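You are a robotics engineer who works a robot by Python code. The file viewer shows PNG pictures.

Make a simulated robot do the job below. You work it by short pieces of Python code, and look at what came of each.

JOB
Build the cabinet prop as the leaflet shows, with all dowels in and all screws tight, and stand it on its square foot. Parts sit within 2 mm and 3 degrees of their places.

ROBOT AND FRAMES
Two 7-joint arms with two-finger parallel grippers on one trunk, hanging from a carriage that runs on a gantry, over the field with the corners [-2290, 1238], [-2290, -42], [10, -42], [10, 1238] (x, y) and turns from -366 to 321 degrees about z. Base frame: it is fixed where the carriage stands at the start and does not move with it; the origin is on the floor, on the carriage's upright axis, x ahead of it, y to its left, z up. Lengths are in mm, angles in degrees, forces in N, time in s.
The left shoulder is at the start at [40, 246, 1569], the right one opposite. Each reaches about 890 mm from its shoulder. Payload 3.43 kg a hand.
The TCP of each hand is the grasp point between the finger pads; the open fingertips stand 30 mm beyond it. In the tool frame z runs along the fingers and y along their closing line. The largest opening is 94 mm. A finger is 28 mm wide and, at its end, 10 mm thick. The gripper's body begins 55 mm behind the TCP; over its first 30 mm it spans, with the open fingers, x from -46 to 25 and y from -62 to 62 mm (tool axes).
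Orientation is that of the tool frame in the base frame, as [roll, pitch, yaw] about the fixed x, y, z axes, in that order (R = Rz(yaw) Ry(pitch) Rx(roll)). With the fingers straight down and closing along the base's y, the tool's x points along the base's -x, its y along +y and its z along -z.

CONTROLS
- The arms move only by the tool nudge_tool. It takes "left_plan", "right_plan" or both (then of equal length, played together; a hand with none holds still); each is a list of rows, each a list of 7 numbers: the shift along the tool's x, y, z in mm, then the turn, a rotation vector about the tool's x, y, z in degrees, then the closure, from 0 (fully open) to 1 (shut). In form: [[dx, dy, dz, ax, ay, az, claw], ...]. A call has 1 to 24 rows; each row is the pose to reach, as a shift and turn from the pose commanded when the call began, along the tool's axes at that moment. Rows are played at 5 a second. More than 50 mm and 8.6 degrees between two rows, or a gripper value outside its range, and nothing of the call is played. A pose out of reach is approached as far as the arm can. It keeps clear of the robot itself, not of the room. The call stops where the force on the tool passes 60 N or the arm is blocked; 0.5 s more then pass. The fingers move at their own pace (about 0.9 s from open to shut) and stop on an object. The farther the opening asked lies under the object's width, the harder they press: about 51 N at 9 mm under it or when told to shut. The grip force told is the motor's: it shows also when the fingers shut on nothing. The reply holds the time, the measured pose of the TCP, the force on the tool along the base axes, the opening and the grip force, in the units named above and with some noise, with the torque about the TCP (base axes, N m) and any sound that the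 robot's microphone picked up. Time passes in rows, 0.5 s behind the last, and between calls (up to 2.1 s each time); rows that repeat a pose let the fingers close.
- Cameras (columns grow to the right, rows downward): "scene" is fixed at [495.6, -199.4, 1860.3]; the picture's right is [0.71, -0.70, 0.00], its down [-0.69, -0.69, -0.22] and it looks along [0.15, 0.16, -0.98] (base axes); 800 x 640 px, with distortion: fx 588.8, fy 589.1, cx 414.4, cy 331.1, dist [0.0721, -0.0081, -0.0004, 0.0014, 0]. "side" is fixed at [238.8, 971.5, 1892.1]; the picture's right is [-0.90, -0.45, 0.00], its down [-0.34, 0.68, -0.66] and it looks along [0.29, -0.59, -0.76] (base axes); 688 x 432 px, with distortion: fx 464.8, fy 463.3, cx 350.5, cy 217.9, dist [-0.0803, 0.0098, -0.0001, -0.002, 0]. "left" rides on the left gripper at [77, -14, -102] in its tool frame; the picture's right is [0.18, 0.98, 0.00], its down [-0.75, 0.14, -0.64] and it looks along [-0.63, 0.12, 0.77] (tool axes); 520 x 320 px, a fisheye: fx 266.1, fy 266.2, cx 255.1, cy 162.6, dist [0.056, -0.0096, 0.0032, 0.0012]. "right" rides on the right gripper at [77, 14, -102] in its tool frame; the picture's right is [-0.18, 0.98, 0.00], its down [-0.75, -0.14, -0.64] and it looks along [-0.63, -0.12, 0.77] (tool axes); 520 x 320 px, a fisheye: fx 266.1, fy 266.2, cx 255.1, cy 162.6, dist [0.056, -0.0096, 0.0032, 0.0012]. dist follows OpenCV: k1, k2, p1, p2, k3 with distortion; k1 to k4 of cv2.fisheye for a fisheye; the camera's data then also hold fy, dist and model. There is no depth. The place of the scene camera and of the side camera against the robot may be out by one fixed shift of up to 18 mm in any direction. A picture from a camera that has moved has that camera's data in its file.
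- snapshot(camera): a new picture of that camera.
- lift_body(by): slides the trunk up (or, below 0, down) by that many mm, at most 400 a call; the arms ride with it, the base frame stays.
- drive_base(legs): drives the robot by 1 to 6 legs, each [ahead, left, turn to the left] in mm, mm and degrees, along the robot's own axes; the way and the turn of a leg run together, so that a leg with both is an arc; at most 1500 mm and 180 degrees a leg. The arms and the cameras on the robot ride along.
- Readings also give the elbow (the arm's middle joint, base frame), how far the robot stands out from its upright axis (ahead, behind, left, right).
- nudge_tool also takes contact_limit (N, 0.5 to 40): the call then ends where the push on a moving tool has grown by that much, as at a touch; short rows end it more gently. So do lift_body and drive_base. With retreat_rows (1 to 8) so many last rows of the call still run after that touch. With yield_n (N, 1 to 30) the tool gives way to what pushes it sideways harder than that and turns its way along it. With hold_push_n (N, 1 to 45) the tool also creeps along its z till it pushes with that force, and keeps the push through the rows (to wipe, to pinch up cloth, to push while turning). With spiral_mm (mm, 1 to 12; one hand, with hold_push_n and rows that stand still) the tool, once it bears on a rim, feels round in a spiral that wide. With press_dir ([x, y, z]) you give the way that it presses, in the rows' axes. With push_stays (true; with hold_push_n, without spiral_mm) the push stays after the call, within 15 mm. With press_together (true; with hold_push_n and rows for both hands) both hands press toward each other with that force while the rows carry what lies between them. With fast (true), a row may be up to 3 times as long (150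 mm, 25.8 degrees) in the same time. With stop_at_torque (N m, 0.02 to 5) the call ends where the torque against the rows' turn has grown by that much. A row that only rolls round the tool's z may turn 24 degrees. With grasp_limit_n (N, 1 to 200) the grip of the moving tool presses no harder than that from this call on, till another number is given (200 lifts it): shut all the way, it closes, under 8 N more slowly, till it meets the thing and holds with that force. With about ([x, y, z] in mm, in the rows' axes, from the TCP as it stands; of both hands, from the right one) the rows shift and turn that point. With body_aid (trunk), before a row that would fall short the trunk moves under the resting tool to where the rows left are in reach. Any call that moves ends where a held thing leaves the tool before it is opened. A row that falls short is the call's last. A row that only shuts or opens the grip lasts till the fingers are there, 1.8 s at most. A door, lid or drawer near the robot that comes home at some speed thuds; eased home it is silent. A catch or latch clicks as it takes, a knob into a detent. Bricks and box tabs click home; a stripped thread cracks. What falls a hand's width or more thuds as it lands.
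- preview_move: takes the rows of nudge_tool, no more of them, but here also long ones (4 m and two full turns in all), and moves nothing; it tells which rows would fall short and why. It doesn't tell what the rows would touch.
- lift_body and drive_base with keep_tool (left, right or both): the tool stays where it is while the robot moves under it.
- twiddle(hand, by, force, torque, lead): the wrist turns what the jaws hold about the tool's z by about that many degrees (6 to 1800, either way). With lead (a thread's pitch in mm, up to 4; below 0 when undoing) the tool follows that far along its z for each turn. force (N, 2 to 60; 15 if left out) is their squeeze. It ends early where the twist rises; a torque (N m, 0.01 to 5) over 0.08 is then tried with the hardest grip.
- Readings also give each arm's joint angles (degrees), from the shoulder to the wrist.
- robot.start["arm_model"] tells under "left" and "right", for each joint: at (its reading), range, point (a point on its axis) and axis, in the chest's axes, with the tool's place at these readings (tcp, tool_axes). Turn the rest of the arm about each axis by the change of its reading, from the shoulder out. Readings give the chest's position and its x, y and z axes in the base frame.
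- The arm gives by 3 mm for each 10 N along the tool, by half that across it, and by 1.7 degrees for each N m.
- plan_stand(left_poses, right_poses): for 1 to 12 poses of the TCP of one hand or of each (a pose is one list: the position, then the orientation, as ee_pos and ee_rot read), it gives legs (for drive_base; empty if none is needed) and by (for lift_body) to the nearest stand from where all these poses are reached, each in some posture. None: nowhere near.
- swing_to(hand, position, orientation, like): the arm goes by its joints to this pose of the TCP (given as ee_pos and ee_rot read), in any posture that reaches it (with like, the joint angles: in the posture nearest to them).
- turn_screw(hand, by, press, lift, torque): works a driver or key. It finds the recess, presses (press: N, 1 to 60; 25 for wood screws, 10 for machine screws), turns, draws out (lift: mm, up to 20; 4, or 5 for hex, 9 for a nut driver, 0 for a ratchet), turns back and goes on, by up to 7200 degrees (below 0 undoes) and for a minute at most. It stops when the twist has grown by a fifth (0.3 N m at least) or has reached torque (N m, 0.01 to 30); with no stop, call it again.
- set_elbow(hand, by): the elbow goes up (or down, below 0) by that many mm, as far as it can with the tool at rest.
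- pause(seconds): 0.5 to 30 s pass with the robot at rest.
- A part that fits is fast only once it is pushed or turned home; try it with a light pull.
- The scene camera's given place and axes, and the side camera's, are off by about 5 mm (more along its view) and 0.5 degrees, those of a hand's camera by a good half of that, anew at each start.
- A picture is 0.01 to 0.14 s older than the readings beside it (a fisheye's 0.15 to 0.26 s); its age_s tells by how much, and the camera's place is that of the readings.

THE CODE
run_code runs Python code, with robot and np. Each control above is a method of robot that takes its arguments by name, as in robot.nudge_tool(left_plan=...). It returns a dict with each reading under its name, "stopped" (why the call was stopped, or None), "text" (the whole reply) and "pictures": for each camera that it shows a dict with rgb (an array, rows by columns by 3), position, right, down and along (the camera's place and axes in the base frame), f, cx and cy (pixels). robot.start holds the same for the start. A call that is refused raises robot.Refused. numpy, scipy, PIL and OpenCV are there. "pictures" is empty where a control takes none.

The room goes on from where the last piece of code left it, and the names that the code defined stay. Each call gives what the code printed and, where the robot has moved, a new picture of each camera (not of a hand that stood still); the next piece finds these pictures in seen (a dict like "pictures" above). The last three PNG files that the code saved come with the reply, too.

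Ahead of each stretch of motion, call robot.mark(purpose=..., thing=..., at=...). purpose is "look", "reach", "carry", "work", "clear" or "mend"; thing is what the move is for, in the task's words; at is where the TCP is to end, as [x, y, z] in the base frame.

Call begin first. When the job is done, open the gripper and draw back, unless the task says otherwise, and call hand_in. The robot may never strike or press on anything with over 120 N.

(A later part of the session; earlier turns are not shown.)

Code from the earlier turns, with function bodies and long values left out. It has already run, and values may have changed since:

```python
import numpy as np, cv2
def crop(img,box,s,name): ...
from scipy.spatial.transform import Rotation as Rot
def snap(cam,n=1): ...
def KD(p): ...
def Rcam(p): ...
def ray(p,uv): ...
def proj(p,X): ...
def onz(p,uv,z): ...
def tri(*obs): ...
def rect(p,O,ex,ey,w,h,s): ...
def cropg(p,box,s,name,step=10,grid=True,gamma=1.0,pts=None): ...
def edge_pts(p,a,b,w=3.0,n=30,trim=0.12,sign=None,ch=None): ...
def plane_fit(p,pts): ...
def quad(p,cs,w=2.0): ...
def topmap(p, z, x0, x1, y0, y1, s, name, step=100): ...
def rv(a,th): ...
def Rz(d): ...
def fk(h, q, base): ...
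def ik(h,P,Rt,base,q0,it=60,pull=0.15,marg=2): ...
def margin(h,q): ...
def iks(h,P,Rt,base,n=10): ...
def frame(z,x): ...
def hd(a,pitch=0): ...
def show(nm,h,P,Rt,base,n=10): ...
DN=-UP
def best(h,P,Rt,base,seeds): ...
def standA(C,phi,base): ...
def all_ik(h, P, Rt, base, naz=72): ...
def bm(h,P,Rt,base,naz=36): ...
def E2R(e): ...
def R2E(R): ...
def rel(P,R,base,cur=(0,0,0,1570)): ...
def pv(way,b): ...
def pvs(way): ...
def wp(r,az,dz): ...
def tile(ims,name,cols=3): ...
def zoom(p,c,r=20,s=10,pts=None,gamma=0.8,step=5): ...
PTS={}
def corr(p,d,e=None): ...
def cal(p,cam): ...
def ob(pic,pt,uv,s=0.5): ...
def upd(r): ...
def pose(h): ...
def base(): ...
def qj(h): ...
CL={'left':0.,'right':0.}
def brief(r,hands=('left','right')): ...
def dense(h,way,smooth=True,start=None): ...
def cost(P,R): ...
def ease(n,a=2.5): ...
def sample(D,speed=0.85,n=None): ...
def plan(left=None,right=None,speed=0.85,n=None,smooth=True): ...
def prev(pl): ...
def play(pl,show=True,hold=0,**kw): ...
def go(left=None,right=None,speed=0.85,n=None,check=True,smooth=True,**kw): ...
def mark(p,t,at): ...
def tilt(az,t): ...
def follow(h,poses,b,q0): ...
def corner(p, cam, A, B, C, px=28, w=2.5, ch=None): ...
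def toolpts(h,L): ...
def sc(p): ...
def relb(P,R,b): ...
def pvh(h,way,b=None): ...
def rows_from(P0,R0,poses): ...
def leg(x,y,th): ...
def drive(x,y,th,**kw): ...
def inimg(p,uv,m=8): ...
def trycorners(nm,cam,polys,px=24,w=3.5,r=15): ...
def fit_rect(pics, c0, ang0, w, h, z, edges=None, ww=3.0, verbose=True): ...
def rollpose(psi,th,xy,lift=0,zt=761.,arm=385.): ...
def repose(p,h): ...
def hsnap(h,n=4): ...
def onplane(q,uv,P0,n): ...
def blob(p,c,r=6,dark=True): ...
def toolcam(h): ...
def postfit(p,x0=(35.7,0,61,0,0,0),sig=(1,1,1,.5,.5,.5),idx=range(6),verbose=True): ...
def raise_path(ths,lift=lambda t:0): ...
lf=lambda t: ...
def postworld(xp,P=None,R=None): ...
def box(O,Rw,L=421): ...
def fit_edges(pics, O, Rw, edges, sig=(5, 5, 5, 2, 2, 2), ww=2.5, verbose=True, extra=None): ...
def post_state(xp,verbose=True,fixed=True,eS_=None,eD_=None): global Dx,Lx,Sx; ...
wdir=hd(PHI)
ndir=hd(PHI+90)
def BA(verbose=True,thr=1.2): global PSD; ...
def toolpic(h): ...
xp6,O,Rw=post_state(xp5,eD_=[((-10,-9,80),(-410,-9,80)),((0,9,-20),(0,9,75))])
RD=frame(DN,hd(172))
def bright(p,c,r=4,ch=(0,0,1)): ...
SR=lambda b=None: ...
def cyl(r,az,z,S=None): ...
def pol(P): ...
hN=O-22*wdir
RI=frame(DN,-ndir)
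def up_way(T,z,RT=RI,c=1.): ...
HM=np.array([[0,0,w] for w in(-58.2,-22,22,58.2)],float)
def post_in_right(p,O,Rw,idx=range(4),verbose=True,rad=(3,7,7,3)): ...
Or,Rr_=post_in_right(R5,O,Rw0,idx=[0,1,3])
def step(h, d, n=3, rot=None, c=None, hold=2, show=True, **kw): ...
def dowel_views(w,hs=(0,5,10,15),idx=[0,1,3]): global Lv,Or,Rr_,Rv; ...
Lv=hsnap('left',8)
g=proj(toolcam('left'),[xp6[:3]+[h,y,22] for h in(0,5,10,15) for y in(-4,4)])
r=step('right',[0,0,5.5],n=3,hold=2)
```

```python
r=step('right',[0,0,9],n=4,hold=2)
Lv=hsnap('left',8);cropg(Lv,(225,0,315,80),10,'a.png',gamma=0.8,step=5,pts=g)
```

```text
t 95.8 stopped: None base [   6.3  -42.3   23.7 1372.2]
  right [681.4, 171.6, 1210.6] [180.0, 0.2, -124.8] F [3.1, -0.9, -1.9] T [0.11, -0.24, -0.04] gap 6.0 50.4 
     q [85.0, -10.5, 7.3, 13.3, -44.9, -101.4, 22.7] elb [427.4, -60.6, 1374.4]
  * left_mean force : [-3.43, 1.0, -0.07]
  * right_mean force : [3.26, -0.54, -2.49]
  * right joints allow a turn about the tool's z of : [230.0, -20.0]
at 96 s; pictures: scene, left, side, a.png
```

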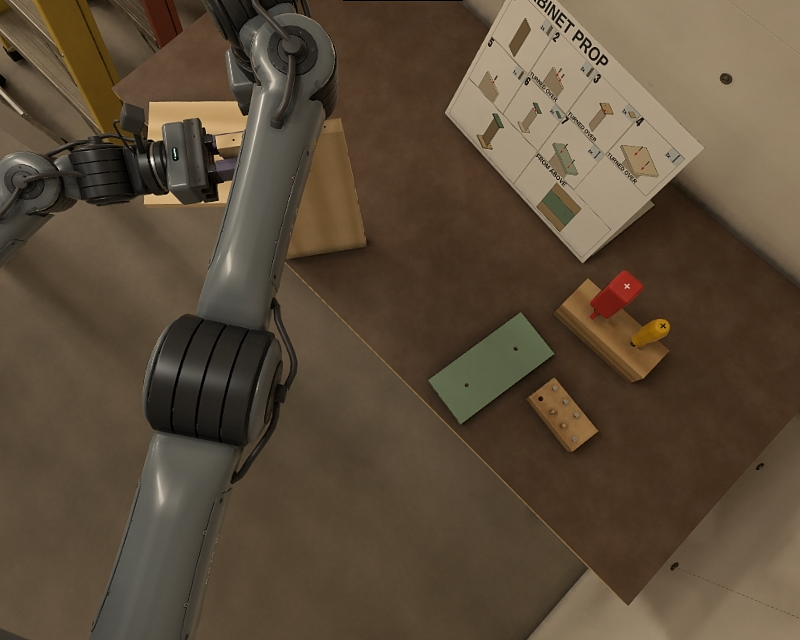

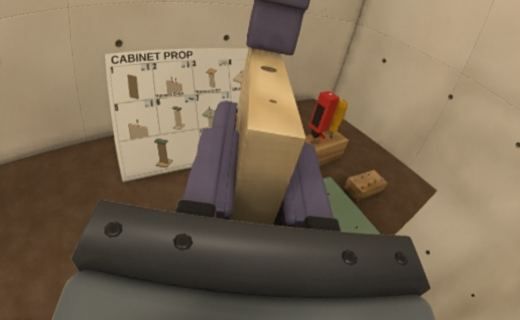

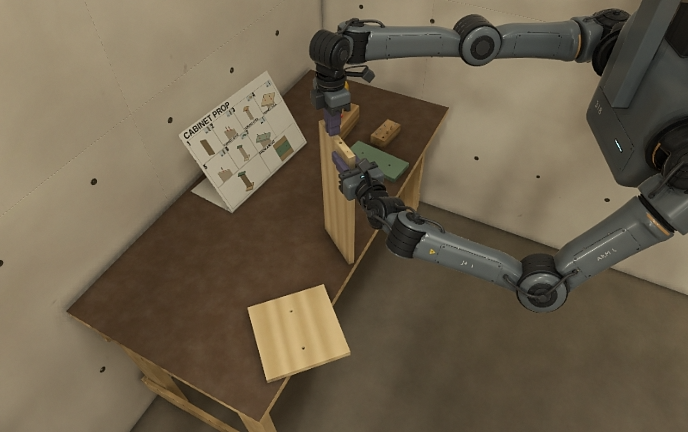

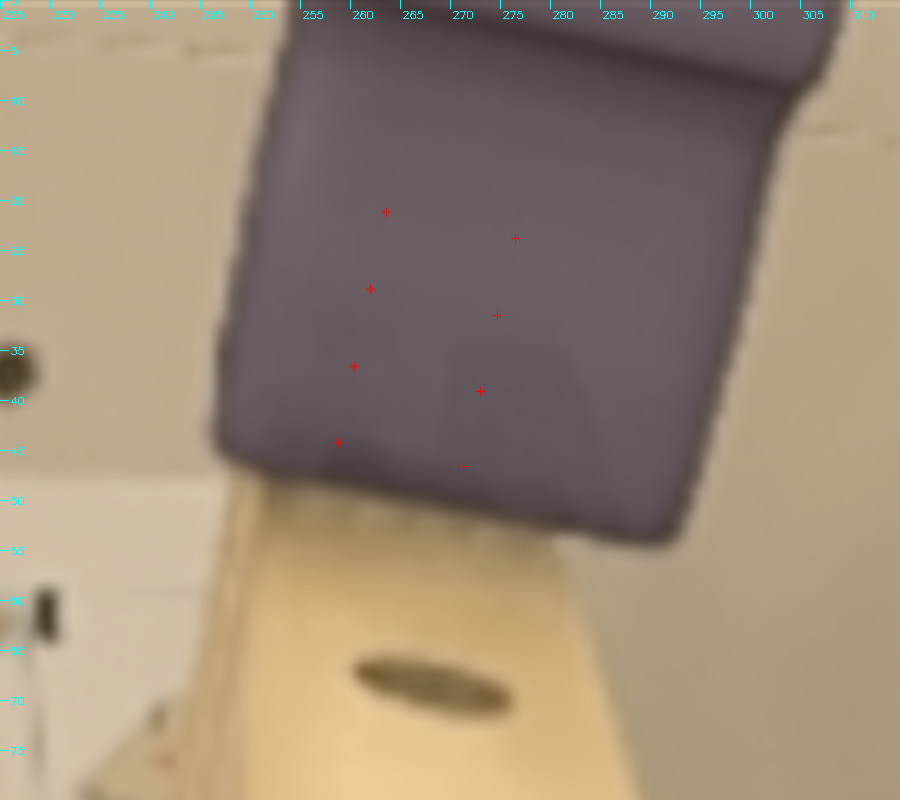

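```python
mark('clear','dowel',pose('right')[0]+[0,0,24])
P0_,R0_=pose('right')
pl={'right':[(P0_,R0_,0.8),(P0_,R0_,0.8),(P0_+[0,0,6],R0_,0.8),(P0_+[0,0,15],R0_,0.8),(P0_+[0,0,21],R0_,0.8),(P0_+[0,0,22],R0_,0.8)]}
r=play(pl,hold=1)
Lv=hsnap('left',10);xp7,_=postfit(Lv,xp6,sig=(1,1,1,.5,1,.5),idx=range(4))
Rp_=Rot.from_rotvec(np.radians(xp7[3:])).as_matrix();g=proj(toolcam('left'),[xp7[:3]+Rp_@[h,y,22] for h in (0,5,10,15) for y in(-4,4)])
cropg(Lv,(235,0,305,75),11,'a.png',gamma=0.8,step=5,pts=g)
```

```text
t 98.7 stopped: None base [   6.3  -42.3   23.7 1372.3]
  right [680.0, 172.9, 1233.6] [179.9, 0.2, -124.8] F [-0.2, -0.3, 0.3] T [-0.02, 0.0, 0.06] gap 19.2 0.0 
     q [87.2, -10.7, 9.1, 12.7, -45.1, -103.5, 23.1] elb [428.5, -59.9, 1385.5]
  * right joints allow a turn about the tool's z of : [220.0, 0.0]
post in tool [37.61 -0.16 47.15 -0.11 -0.74 -0.03] res [[0.0, -0.1], [-0.1, -0.1], [0.1, 0.2], [-0.1, -0.1], [-2.9, 1.9], [-4.8, 0.3]]
at 99 s; pictures: scene, right, left, side, a.png
```

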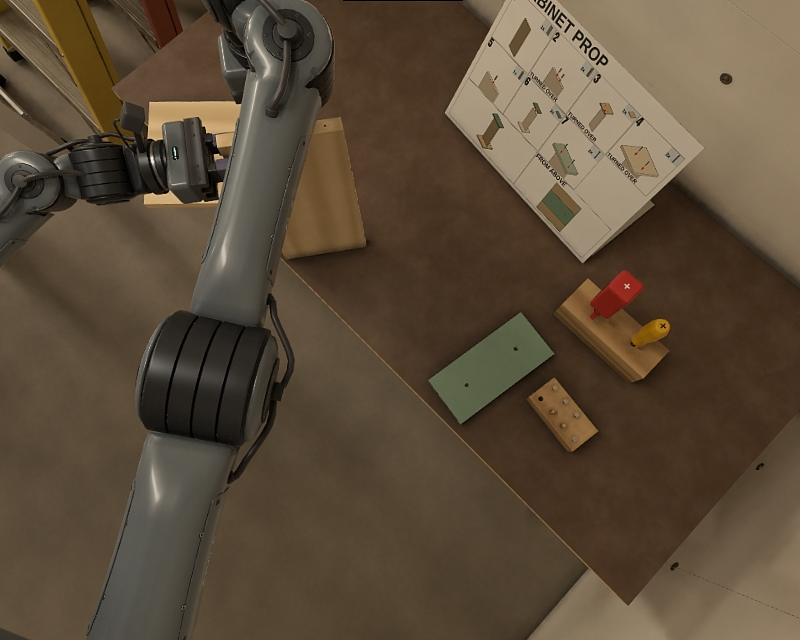

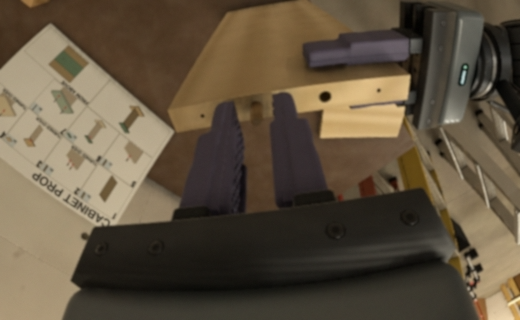

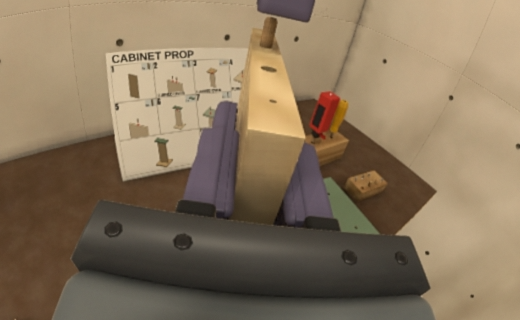

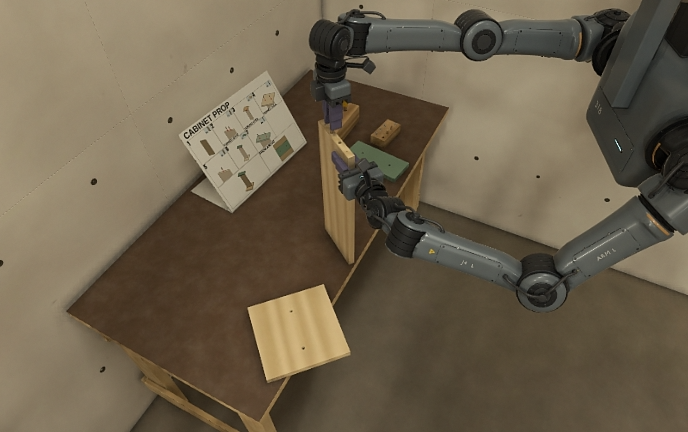

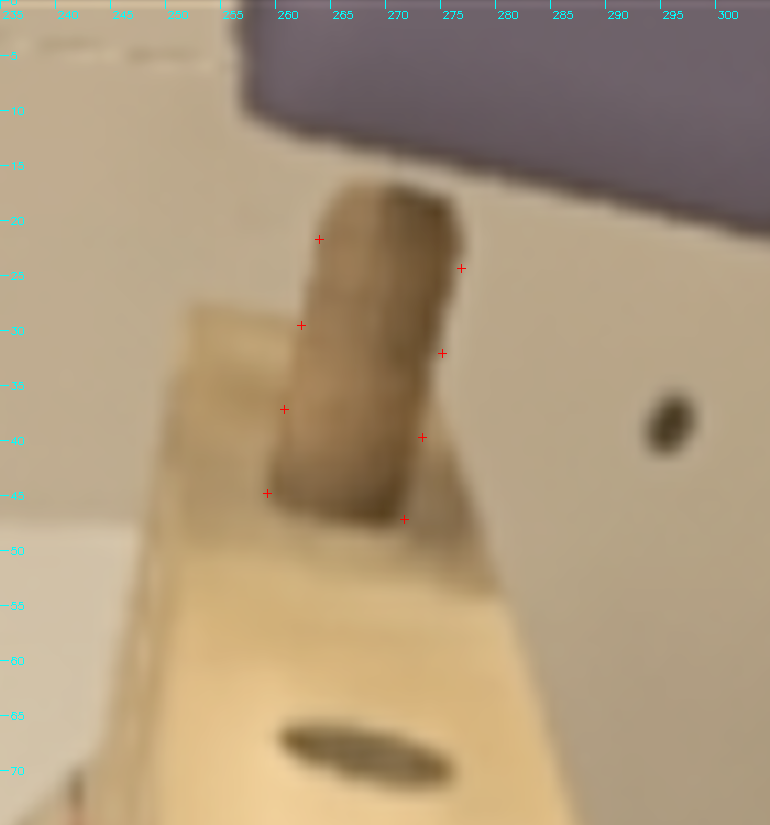

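```python
Rv=hsnap('right',10);Or,Rr_=post_in_right(Rv,Or,Rr_,idx=[0,1,3]);e=Or+22*Rr_[:,2]-Rv['Pf'];print(e@wdir,e@ndir,e[2])
mark('mend','dowel',pose('right')[0]+[0,0,-12])
d=(e@wdir-8.3)*wdir+(e@ndir-1.0)*ndir
r=step('right',d,n=3,c=1.0,hold=3)
Lv=hsnap('left',10);Rv=hsnap('right',10);Or,Rr_=post_in_right(Rv,Or,Rr_,idx=[0,1,3]);e=Or+22*Rr_[:,2]-Rv['Pf'];print(e@wdir,e@ndir,e[2])
tile([cropg(Rv,(215,70,295,145),9,None,gamma=0.6,step=5),cropg(Lv,(235,0,315,75),9,None,gamma=0.8,step=5,pts=g)],'a.png',2)
```

```text
post seen by right: shift [-0.1   0.23  0.17 -0.17] res [[-0.1, -0.1], [0.2, 0.1], [-0.0, -0.0]]
0.8428294944843432 4.069939606206277 -53.12495261919389
t 99.9 stopped: None base [   6.3  -42.3   23.7 1372.3]
  right [676.8, 179.5, 1234.5] [179.9, 0.2, -125.0] F [0.7, -1.0, 0.4] T [0.02, -0.02, 0.02] gap 0.0 39.2 
     q [87.2, -11.4, 8.8, 12.6, -43.7, -103.3, 22.6] elb [423.2, -55.1, 1389.8]
  * left_mean force : [-1.22, 0.79, 0.2]
  * right_mean force : [-0.33, 0.25, 0.31]
  * right joints allow a turn about the tool's z of : [220.0, 0.0]
post seen by right: shift [ 0.97 -0.44  0.35 -0.02] res [[-0.1, -0.1], [0.1, 0.1], [-0.0, -0.0]]
8.586710606123752 0.7104530476826734 -53.56312629965532
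at 100 s; pictures: scene, right, side, a.png
```

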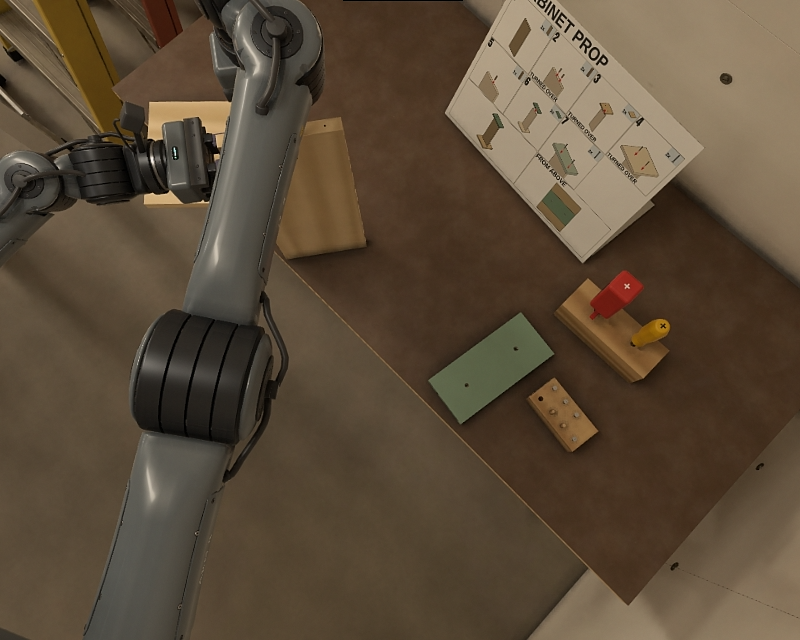

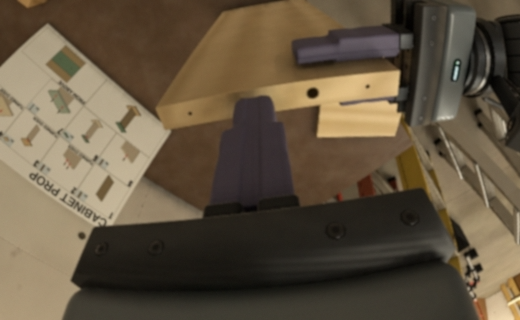

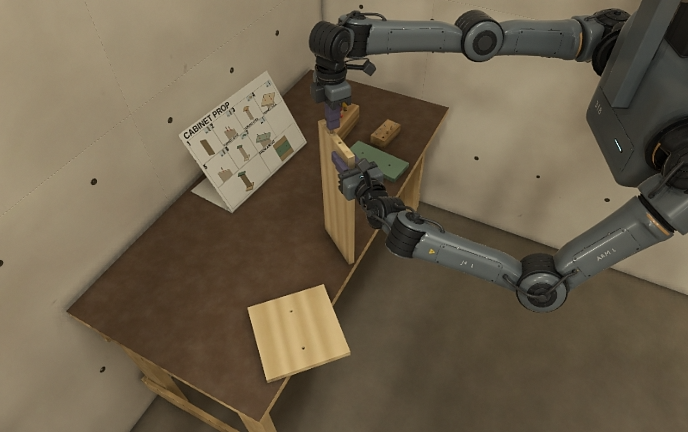

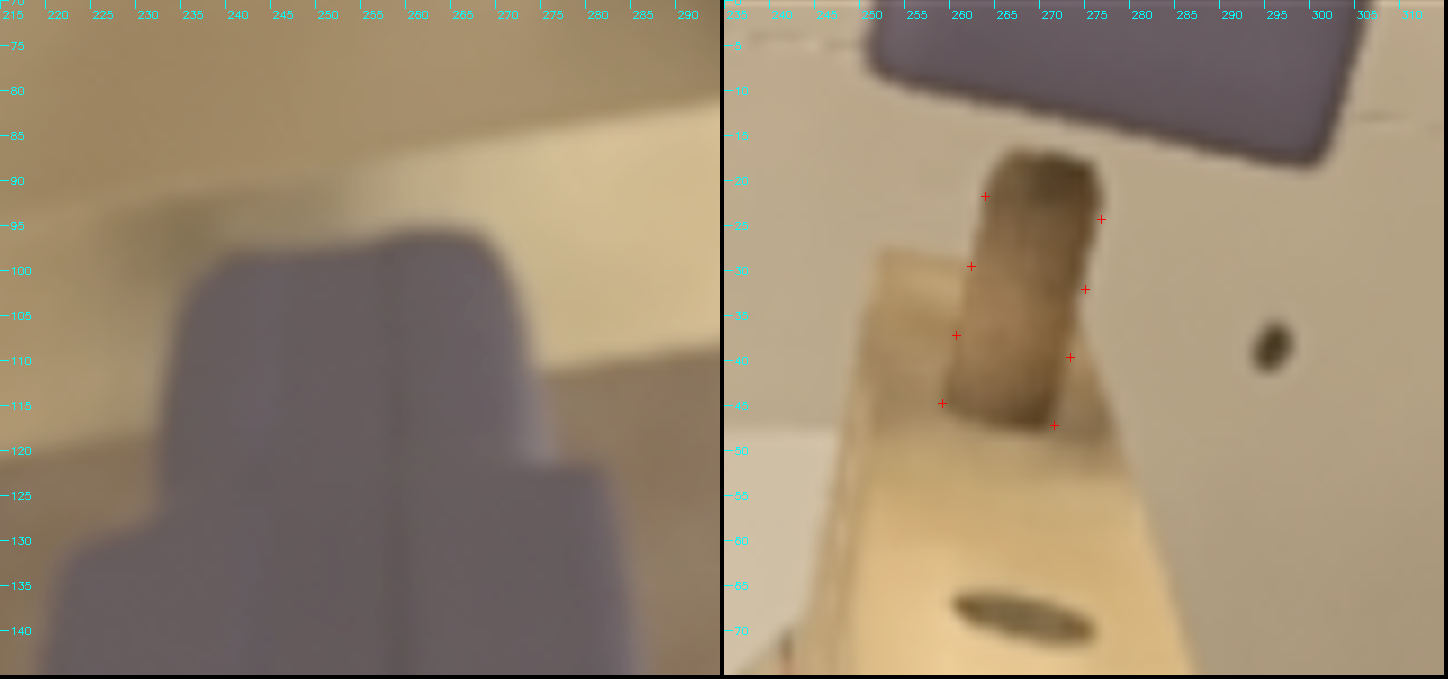

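```python
mark('work','dowel',pose('right')[0]+[0,0,-12])
r=step('right',6.5*wdir+0.7*ndir+[0,0,-2.5],n=2,hold=0,show=False)
r=upd(robot.nudge_tool(right_plan=[[0,0,0,0,0,0,1.]]*15,hold_push_n=40));brief(r)
Lv=hsnap('left',8);cropg(Lv,(235,0,315,75),10,'a.png',gamma=0.8,step=5,pts=g)
```

```text
t 103.8 stopped: None base [   6.3  -42.3   23.7 1373.3]
  left [631.2, 214.9, 1144.5] [24.3, -89.3, 120.8] F [0.8, 1.7, 0.1] T [-0.28, 0.36, 0.04] gap 22.4 51.2 
     q [35.7, 10.9, -25.4, 72.8, -39.1, 6.1, -154.1] elb [126.2, 334.9, 1119.1]
  right [685.7, 179.3, 1222.1] [-179.7, 1.2, -124.8] F [-7.0, -0.1, 40.0] T [-0.1, 0.16, 0.07] gap 0.0 38.5 
     q [85.8, -11.0, 6.8, 13.5, -42.0, -101.1, 20.4] elb [425.4, -53.9, 1381.5]
  * left_mean force : [1.05, 2.24, -0.13]
  * right_mean force : [-5.78, -0.03, 31.22]
  * right joints allow a turn about the tool's z of : [220.0, -190.0]
at 104 s; pictures: scene, right, left, side, a.png
```

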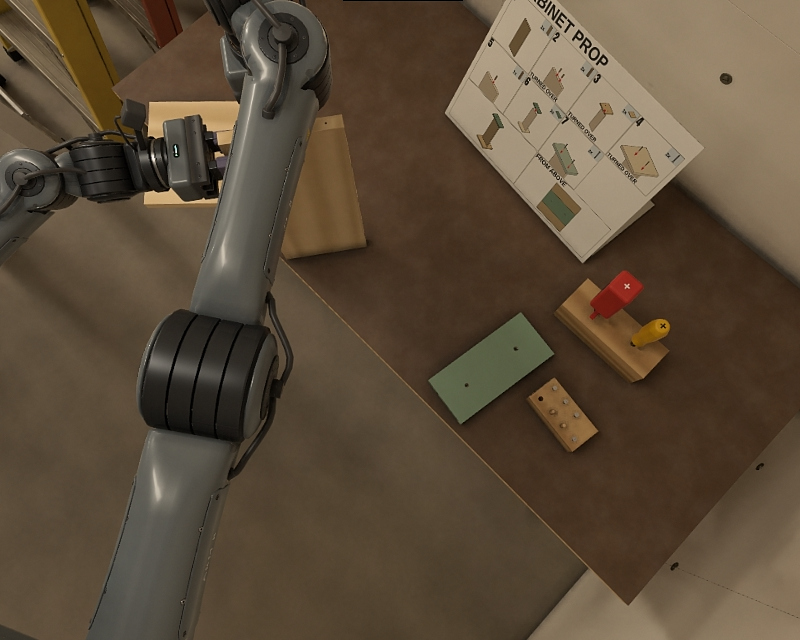

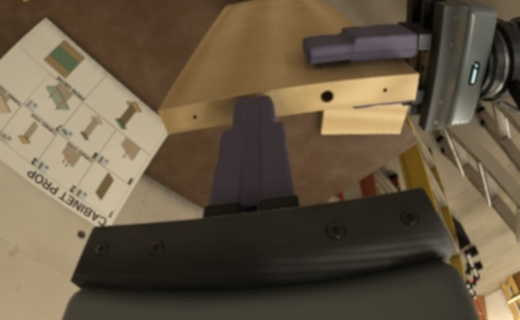

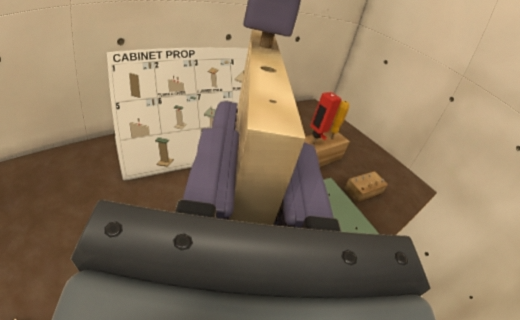

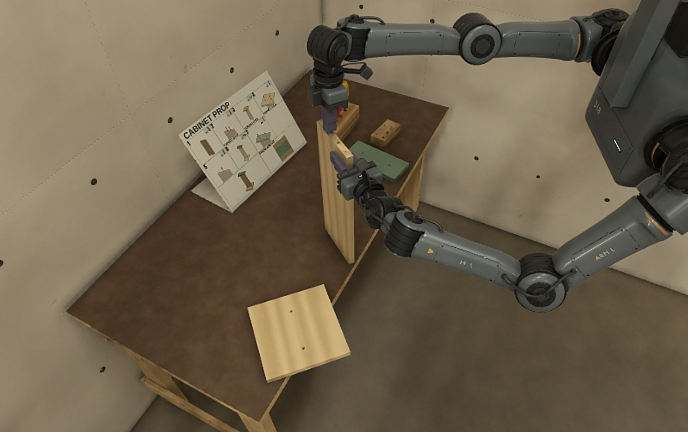

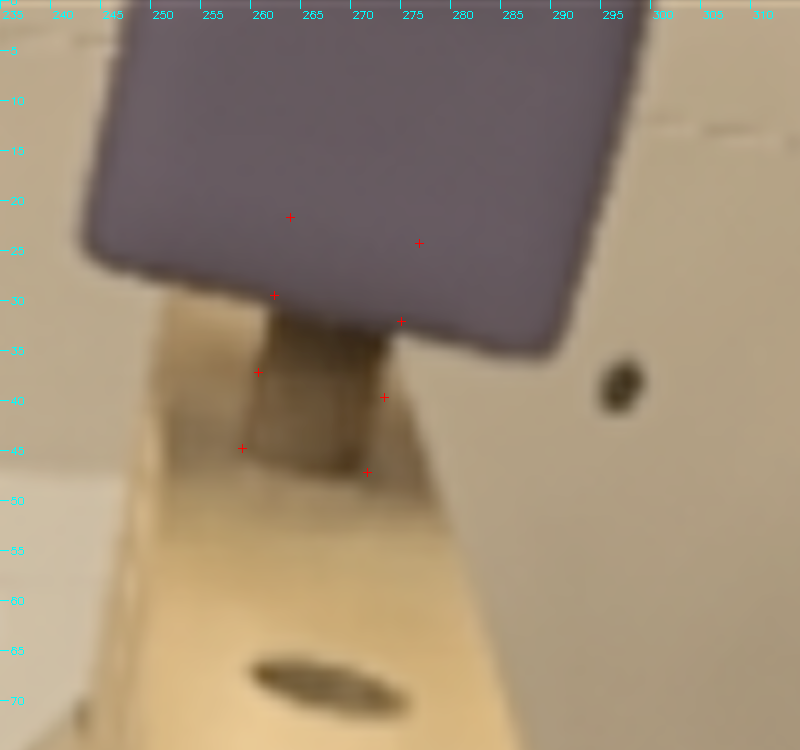

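```python
Lprev=Lv
r=upd(robot.nudge_tool(right_plan=[[0,0,0,0,0,0,1.]]*6,hold_push_n=45));brief(r,['right'])
Lv=hsnap('left',8);tile([cropg(p,(235,10,305,65),10,None,gamma=0.8,step=5,pts=g) for p in (Lprev,Lv)],'a.png',2)
```

```text
t 105.2 stopped: None base [   6.3  -42.3   23.7 1373.3]
  right [686.9, 179.8, 1222.0] [-179.6, 1.2, -124.7] F [-6.2, -1.2, 44.4] T [-0.09, 0.15, 0.1] gap 0.0 38.5 
     q [85.6, -11.0, 6.4, 13.6, -41.6, -100.8, 20.0] elb [426.8, -56.0, 1380.2]
  * left_mean force : [0.66, 2.65, -0.13]
  * right_mean force : [-6.28, -0.33, 42.94]
  * right joints allow a turn about the tool's z of : [220.0, -190.0]
at 105 s; pictures: scene, left, side, a.png
```

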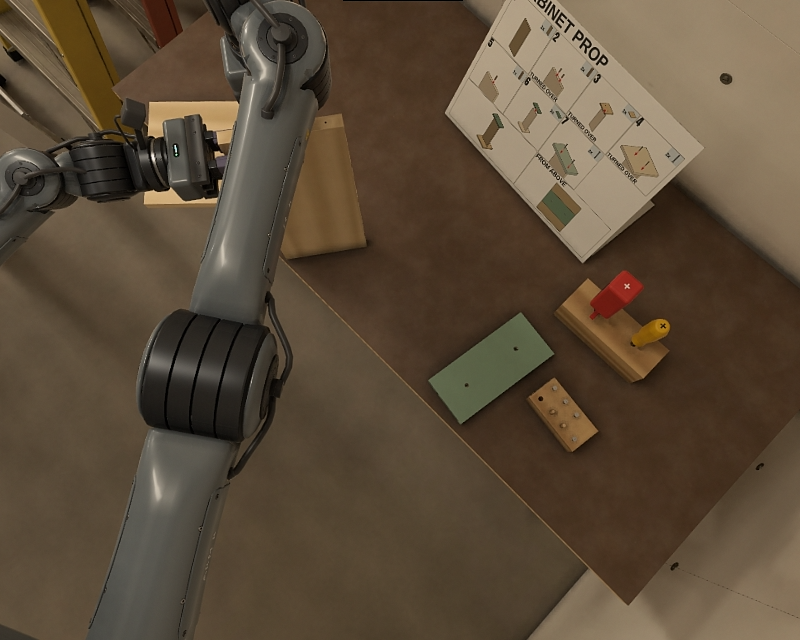

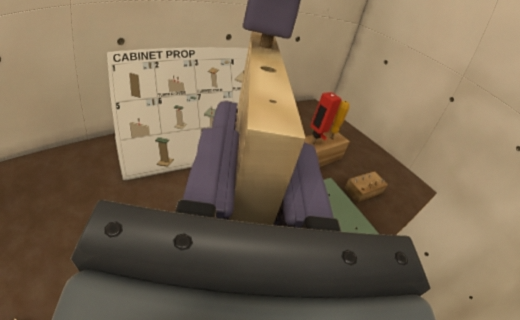

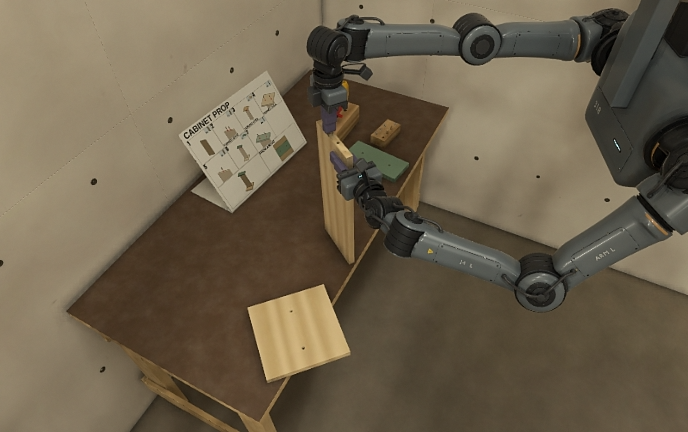

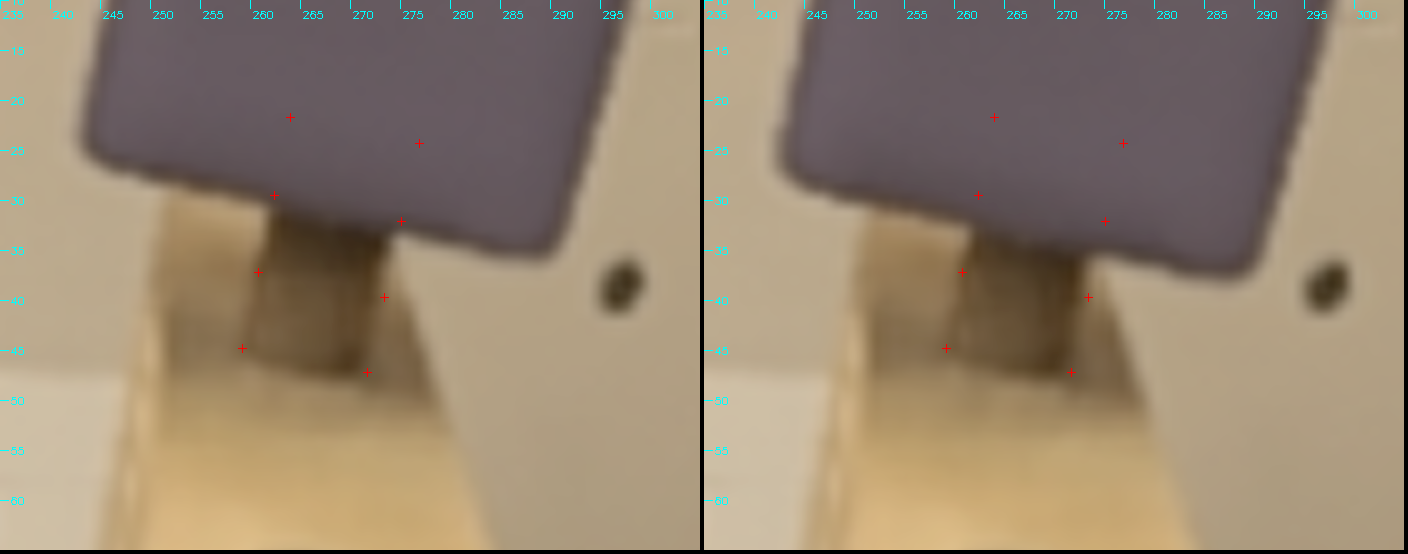

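```python
def Lh(uv,w,xp=None):
    # height above the post's end of an image point lying at width-position w
    xp=xp7 if xp is None else xp;Rp_=Rot.from_rotvec(np.radians(xp[3:])).as_matrix()
    X=onplane(toolcam('left'),uv,xp[:3]+Rp_@[0,0,w],Rp_[:,2]);return ((X-xp[:3])@Rp_)[:,:2]
def tiprow(p,a=(250,30),b=(258,32),w=6): 
    e=edge_pts(p,a,b,w,n=8,trim=0,sign=1);return e.mean(0)
print(Lh([(267,50.3)],9),Lh([(267,31.5),(267,33.6)],14),Lh([(271,17)],22))
Lprev=Lv
r=step('right',[-1,-0.7,-4],n=4,hold=4)
Lv=hsnap('left',8);tile([cropg(p,(235,10,305,65),10,None,gamma=0.8,step=5,pts=g) for p in (Lprev,Lv)],'a.png',2)
print([Lh([tiprow(p)],14) for p in (Lprev,Lv)])
```

```text
[[0.78 0.31]] [[10.85 -1.61]
 [ 9.6  -1.35]] [[18.73 -0.48]]
t 106.9 stopped: None base [   6.3  -42.3   23.7 1373.3]
  right [684.7, 180.1, 1222.0] [-179.5, 1.5, -124.9] F [-6.4, -0.5, 51.9] T [-0.17, 0.1, 0.04] gap 0.0 38.1 
     q [85.4, -10.9, 6.8, 14.0, -43.6, -101.0, 21.9] elb [423.9, -59.1, 1378.1]
  * left_mean force : [-0.74, 2.26, 0.1]
  * right_mean force : [-5.56, 0.28, 50.01]
  * right joints allow a turn about the tool's z of : [220.0, -190.0]
[array([[ 9.55, -9.13]]), array([[ 9.56, -9.13]])]
at 107 s; pictures: scene, left, side, a.png
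```

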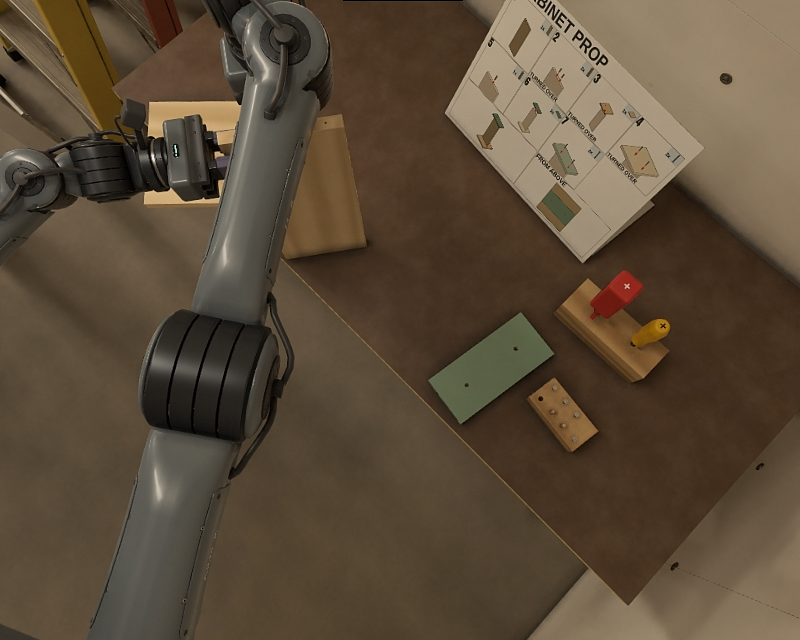

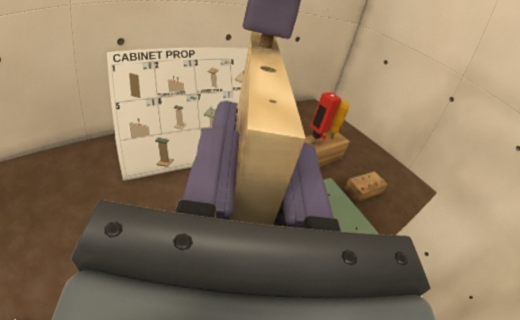

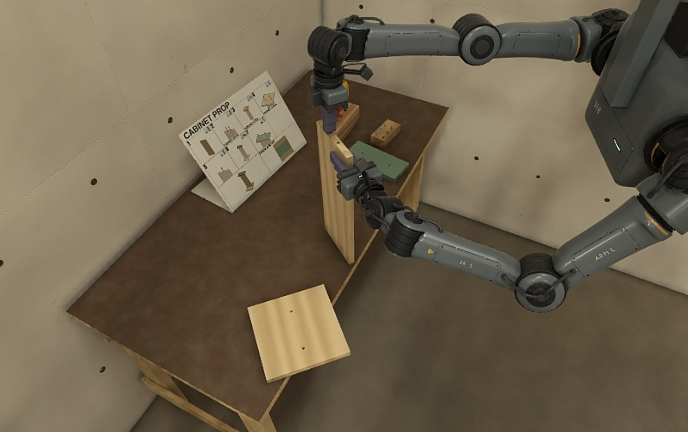

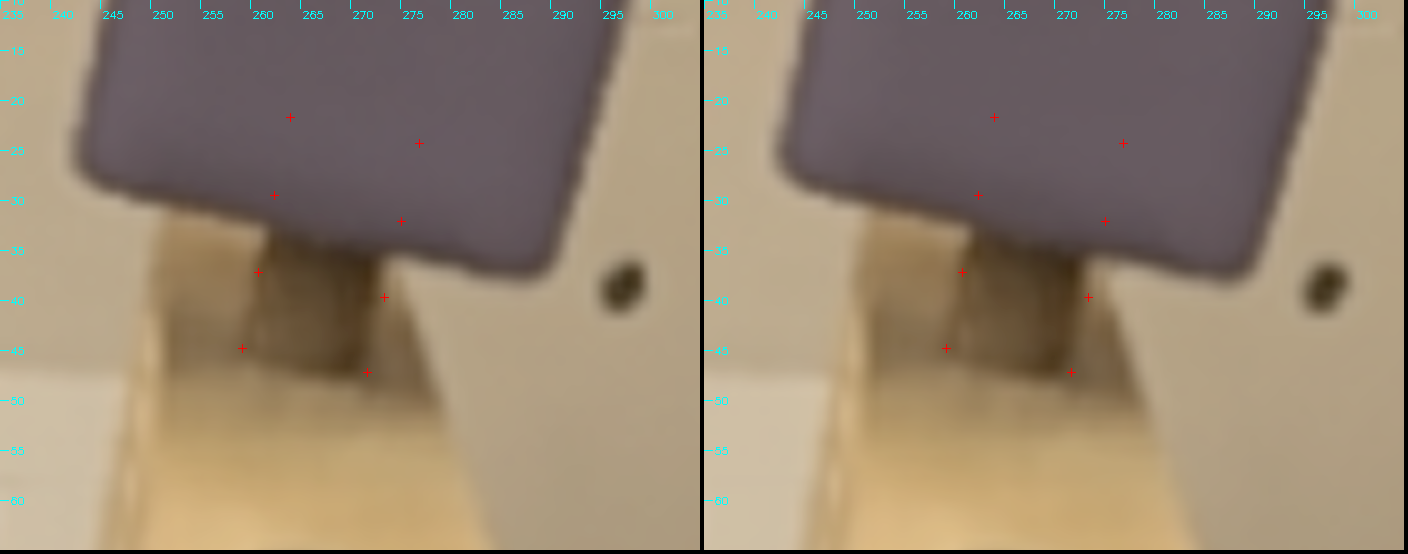

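```python
def play(pl,show=True,hold=0,off=None,**kw):
    pl={h:v+[v[-1]]*hold for h,v in pl.items()}
    n=len(next(iter(pl.values())));ref={h:pose(h) for h in pl};k=(n+23)//24;cuts=np.round(np.linspace(0,n,k+1)).astype(int)
    if off:
        for h,d in off.items(): ref[h]=(ref[h][0]+d,ref[h][1])
    for a,b in zip(cuts[:-1],cuts[1:]):
        r=upd(robot.nudge_tool(**{h+'_plan':rows_from(*ref[h],v[a:b]) for h,v in pl.items()},**kw))
        for h,v in pl.items(): ref[h]=v[b-1][:2];CL[h]=v[b-1][2]
        if r['stopped']: break
    if show: brief(r,list(pl))
    return r
d2=np.array([733.1,-337.6,846.])
mark('reach','dowel',d2-[0,0,15])
r=step('right',[0,0,43],n=4,hold=0,show=False)
P0_,R0_=pose('right');print(P0_)
way=[(cyl(684,29,1240),frame(DN,hd(228)),0.95),(cyl(678,17,1205),frame(DN,hd(212)),0.9),(cyl(660,3,1075),frame(DN,hd(192)),0.85),(cyl(615,-6.5,925),frame(DN,hd(176)),0.8),(d2+[0,0,25],RD,0.8),(d2,RD,0.8)]
r=go(right=way,hold=1)
```

```text
[ 681.   175.9 1233.8]
t 112.9 stopped: None base [   6.3  -42.3   23.7 1373.2]
  right [733.3, -335.4, 843.7] [179.8, 0.0, 172.1] F [-0.2, 0.0, 0.9] T [0.02, -0.01, -0.03] gap 18.9 0.1 
     q [43.6, 30.6, 9.6, 20.7, -38.1, -65.9, 38.6] elb [414.1, -320.9, 1186.4]
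  * right joints allow a turn about the tool's z of : [210.0, -210.0]
at 113 s; pictures: scene, right, left, side
```

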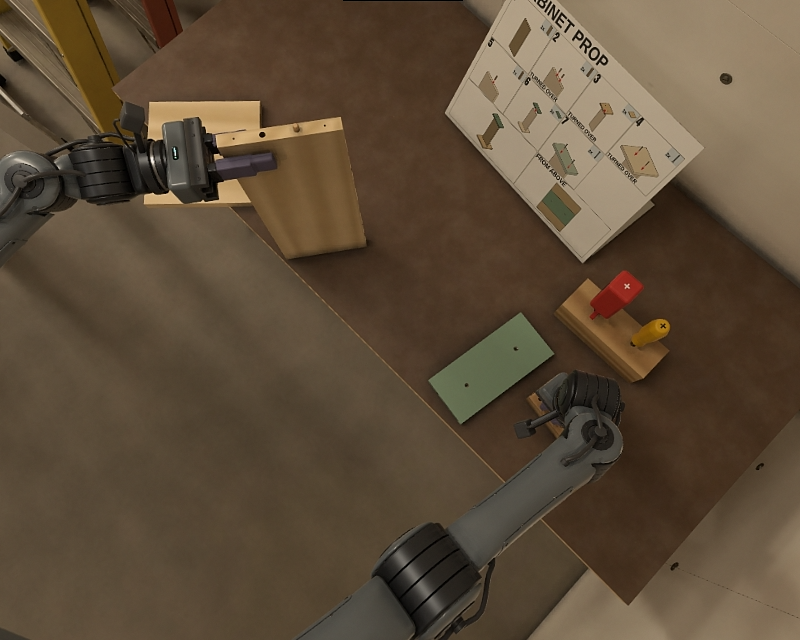

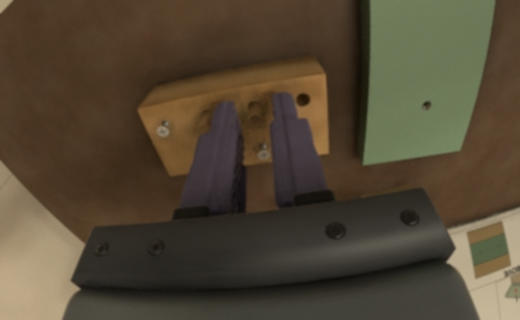

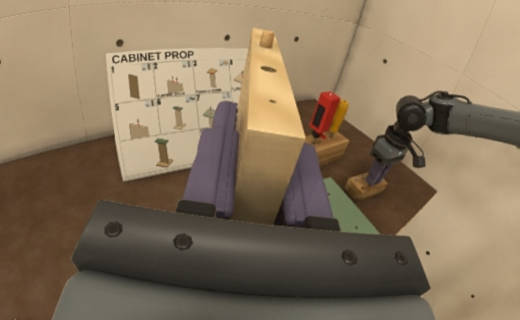

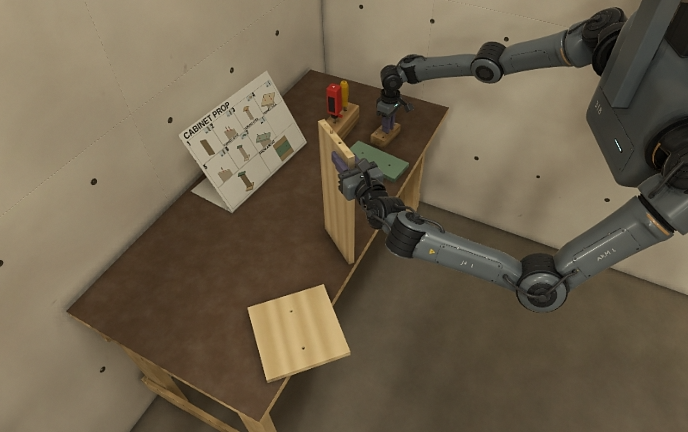

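```python
Rv=hsnap('right',8);q=cal(Rv,'right')
e1=onz(q,[blob(Rv,(303,100),10)],795.5)[0]-[737.2,-307.6,795.5]
e2=[onz(q,[bright(Rv,proj(q,PTS[n])[0],9,(-0.5,0,1))],802.9)[0]-PTS[n] for n in('s4','s2')];print(e1,e2,Rv['Pf'])
e=np.mean([e1]+e2,0)
Pd=np.array([733.1,-337.6,831.5])+e*[1,1,0]
mark('reach','dowel',Pd)
pl=plan(right=[(Pd,RD,0.8)],speed=0.2);pl['right']+=[(Pd,RD,0.8),(Pd,RD,1.),(Pd,RD,1.),(Pd,RD,1.)]
print(prev(pl));r=play(pl)
Pgrip=pose('right')[0]
mark('carry','dowel',np.r_[hN[:2],1225])
r=step('right',[0,0,36],n=4,hold=0)
```

```text
[1.46 0.   0.  ] [array([-0.15,  2.75, -0.03]), array([ 0.11,  2.16, -0.02])] [ 733.19 -335.29  843.77]
every row is in reach
t 114.8 stopped: None base [   6.3  -42.3   23.7 1373.2]
  right [733.7, -336.8, 831.3] [-179.8, -0.5, 172.2] F [-0.4, -0.1, -0.3] T [-0.03, -0.01, -0.01] gap 6.4 51.0 
     q [46.0, 29.8, 9.1, 15.0, -30.8, -63.9, 31.4] elb [423.4, -312.2, 1192.5]
  * left_mean force : [-0.85, 0.98, 0.04]
  * right_mean force : [0.08, -0.02, -0.17]
  * right joints allow a turn about the tool's z of : [200.0, -200.0]
t 116.0 stopped: None base [   6.3  -42.3   23.7 1373.2]
  right [731.8, -337.5, 865.8] [179.8, -0.1, 172.0] F [0.4, 0.0, 0.9] T [-0.01, 0.0, 0.01] gap 6.4 51.1 
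     q [41.5, 31.5, 11.7, 27.3, -47.1, -69.9, 46.8] elb [412.7, -328.8, 1180.3]
  * right joints allow a turn about the tool's z of : [230.0, -230.0]
at 116 s; pictures: scene, right, side
```

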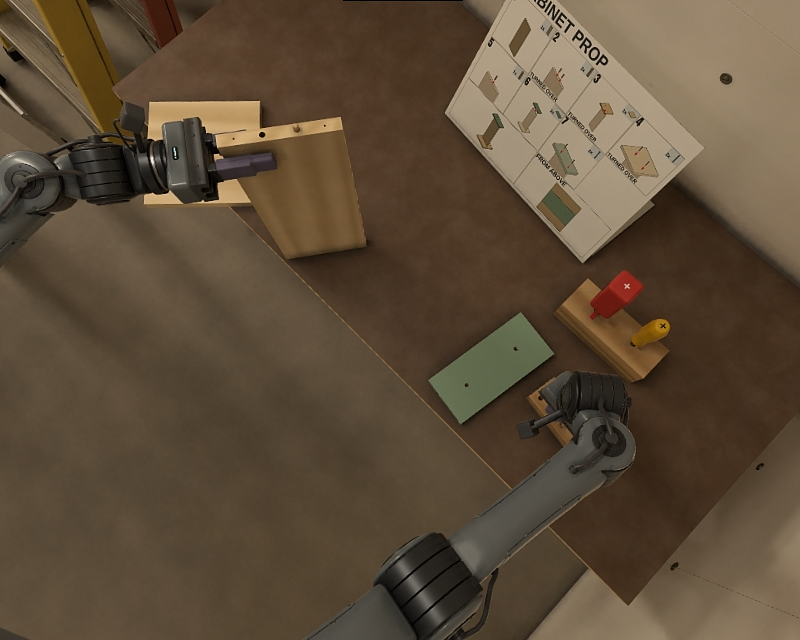

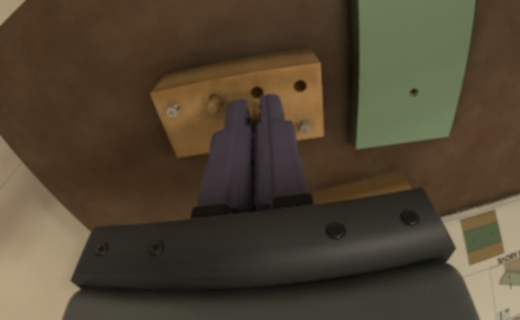

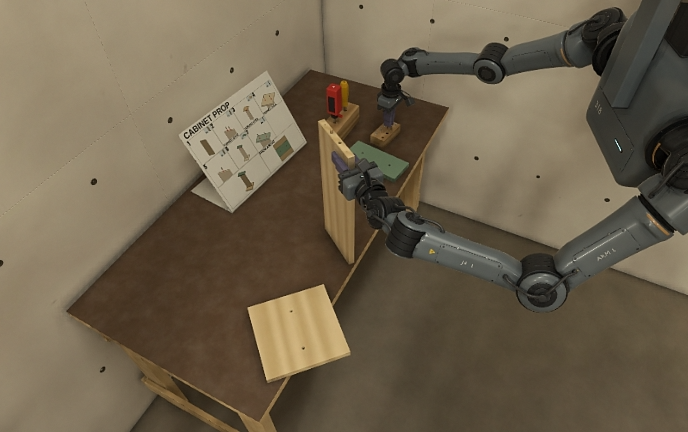

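```python
hN=Or-22*Rr_[:,2]-0.8*ndir;print(hN,pol(hN))
w=up_way(hN,1249);w[-1]=(np.r_[(hN+6*wdir)[:2],1249],RI,1.);w.append((np.r_[hN[:2],1239],RI,1.))
r=go(right=w,hold=2)
if r: dowel_views(-22,idx=[0,3])
```

```text
[ 647.57  199.95 1180.95] (np.float64(677.9901004286322), np.float64(41.766806016681336))
t 120.5 stopped: None base [   6.3  -42.3   23.7 1375.6]
  right [650.1, 202.6, 1238.8] [180.0, -0.2, -125.4] F [0.1, -1.1, -0.6] T [0.03, -0.01, 0.0] gap 6.4 50.8 
     q [88.4, -14.0, 9.9, 10.6, -48.4, -103.8, 30.6] elb [415.6, -43.8, 1397.1]
  * left_mean force : [-1.32, 1.07, 0.0]
  * right_mean force : [-0.34, 0.1, -0.13]
  * right joints allow a turn about the tool's z of : [220.0, -10.0]
post seen by right: shift [-0.01 -0.23 -0.81  0.11] res [[0.0, 0.0], [-0.0, 0.0]]
hole - TCP: w -0.36 n -2.88 z -59.1
at 121 s; pictures: scene, right, side, a.png
```

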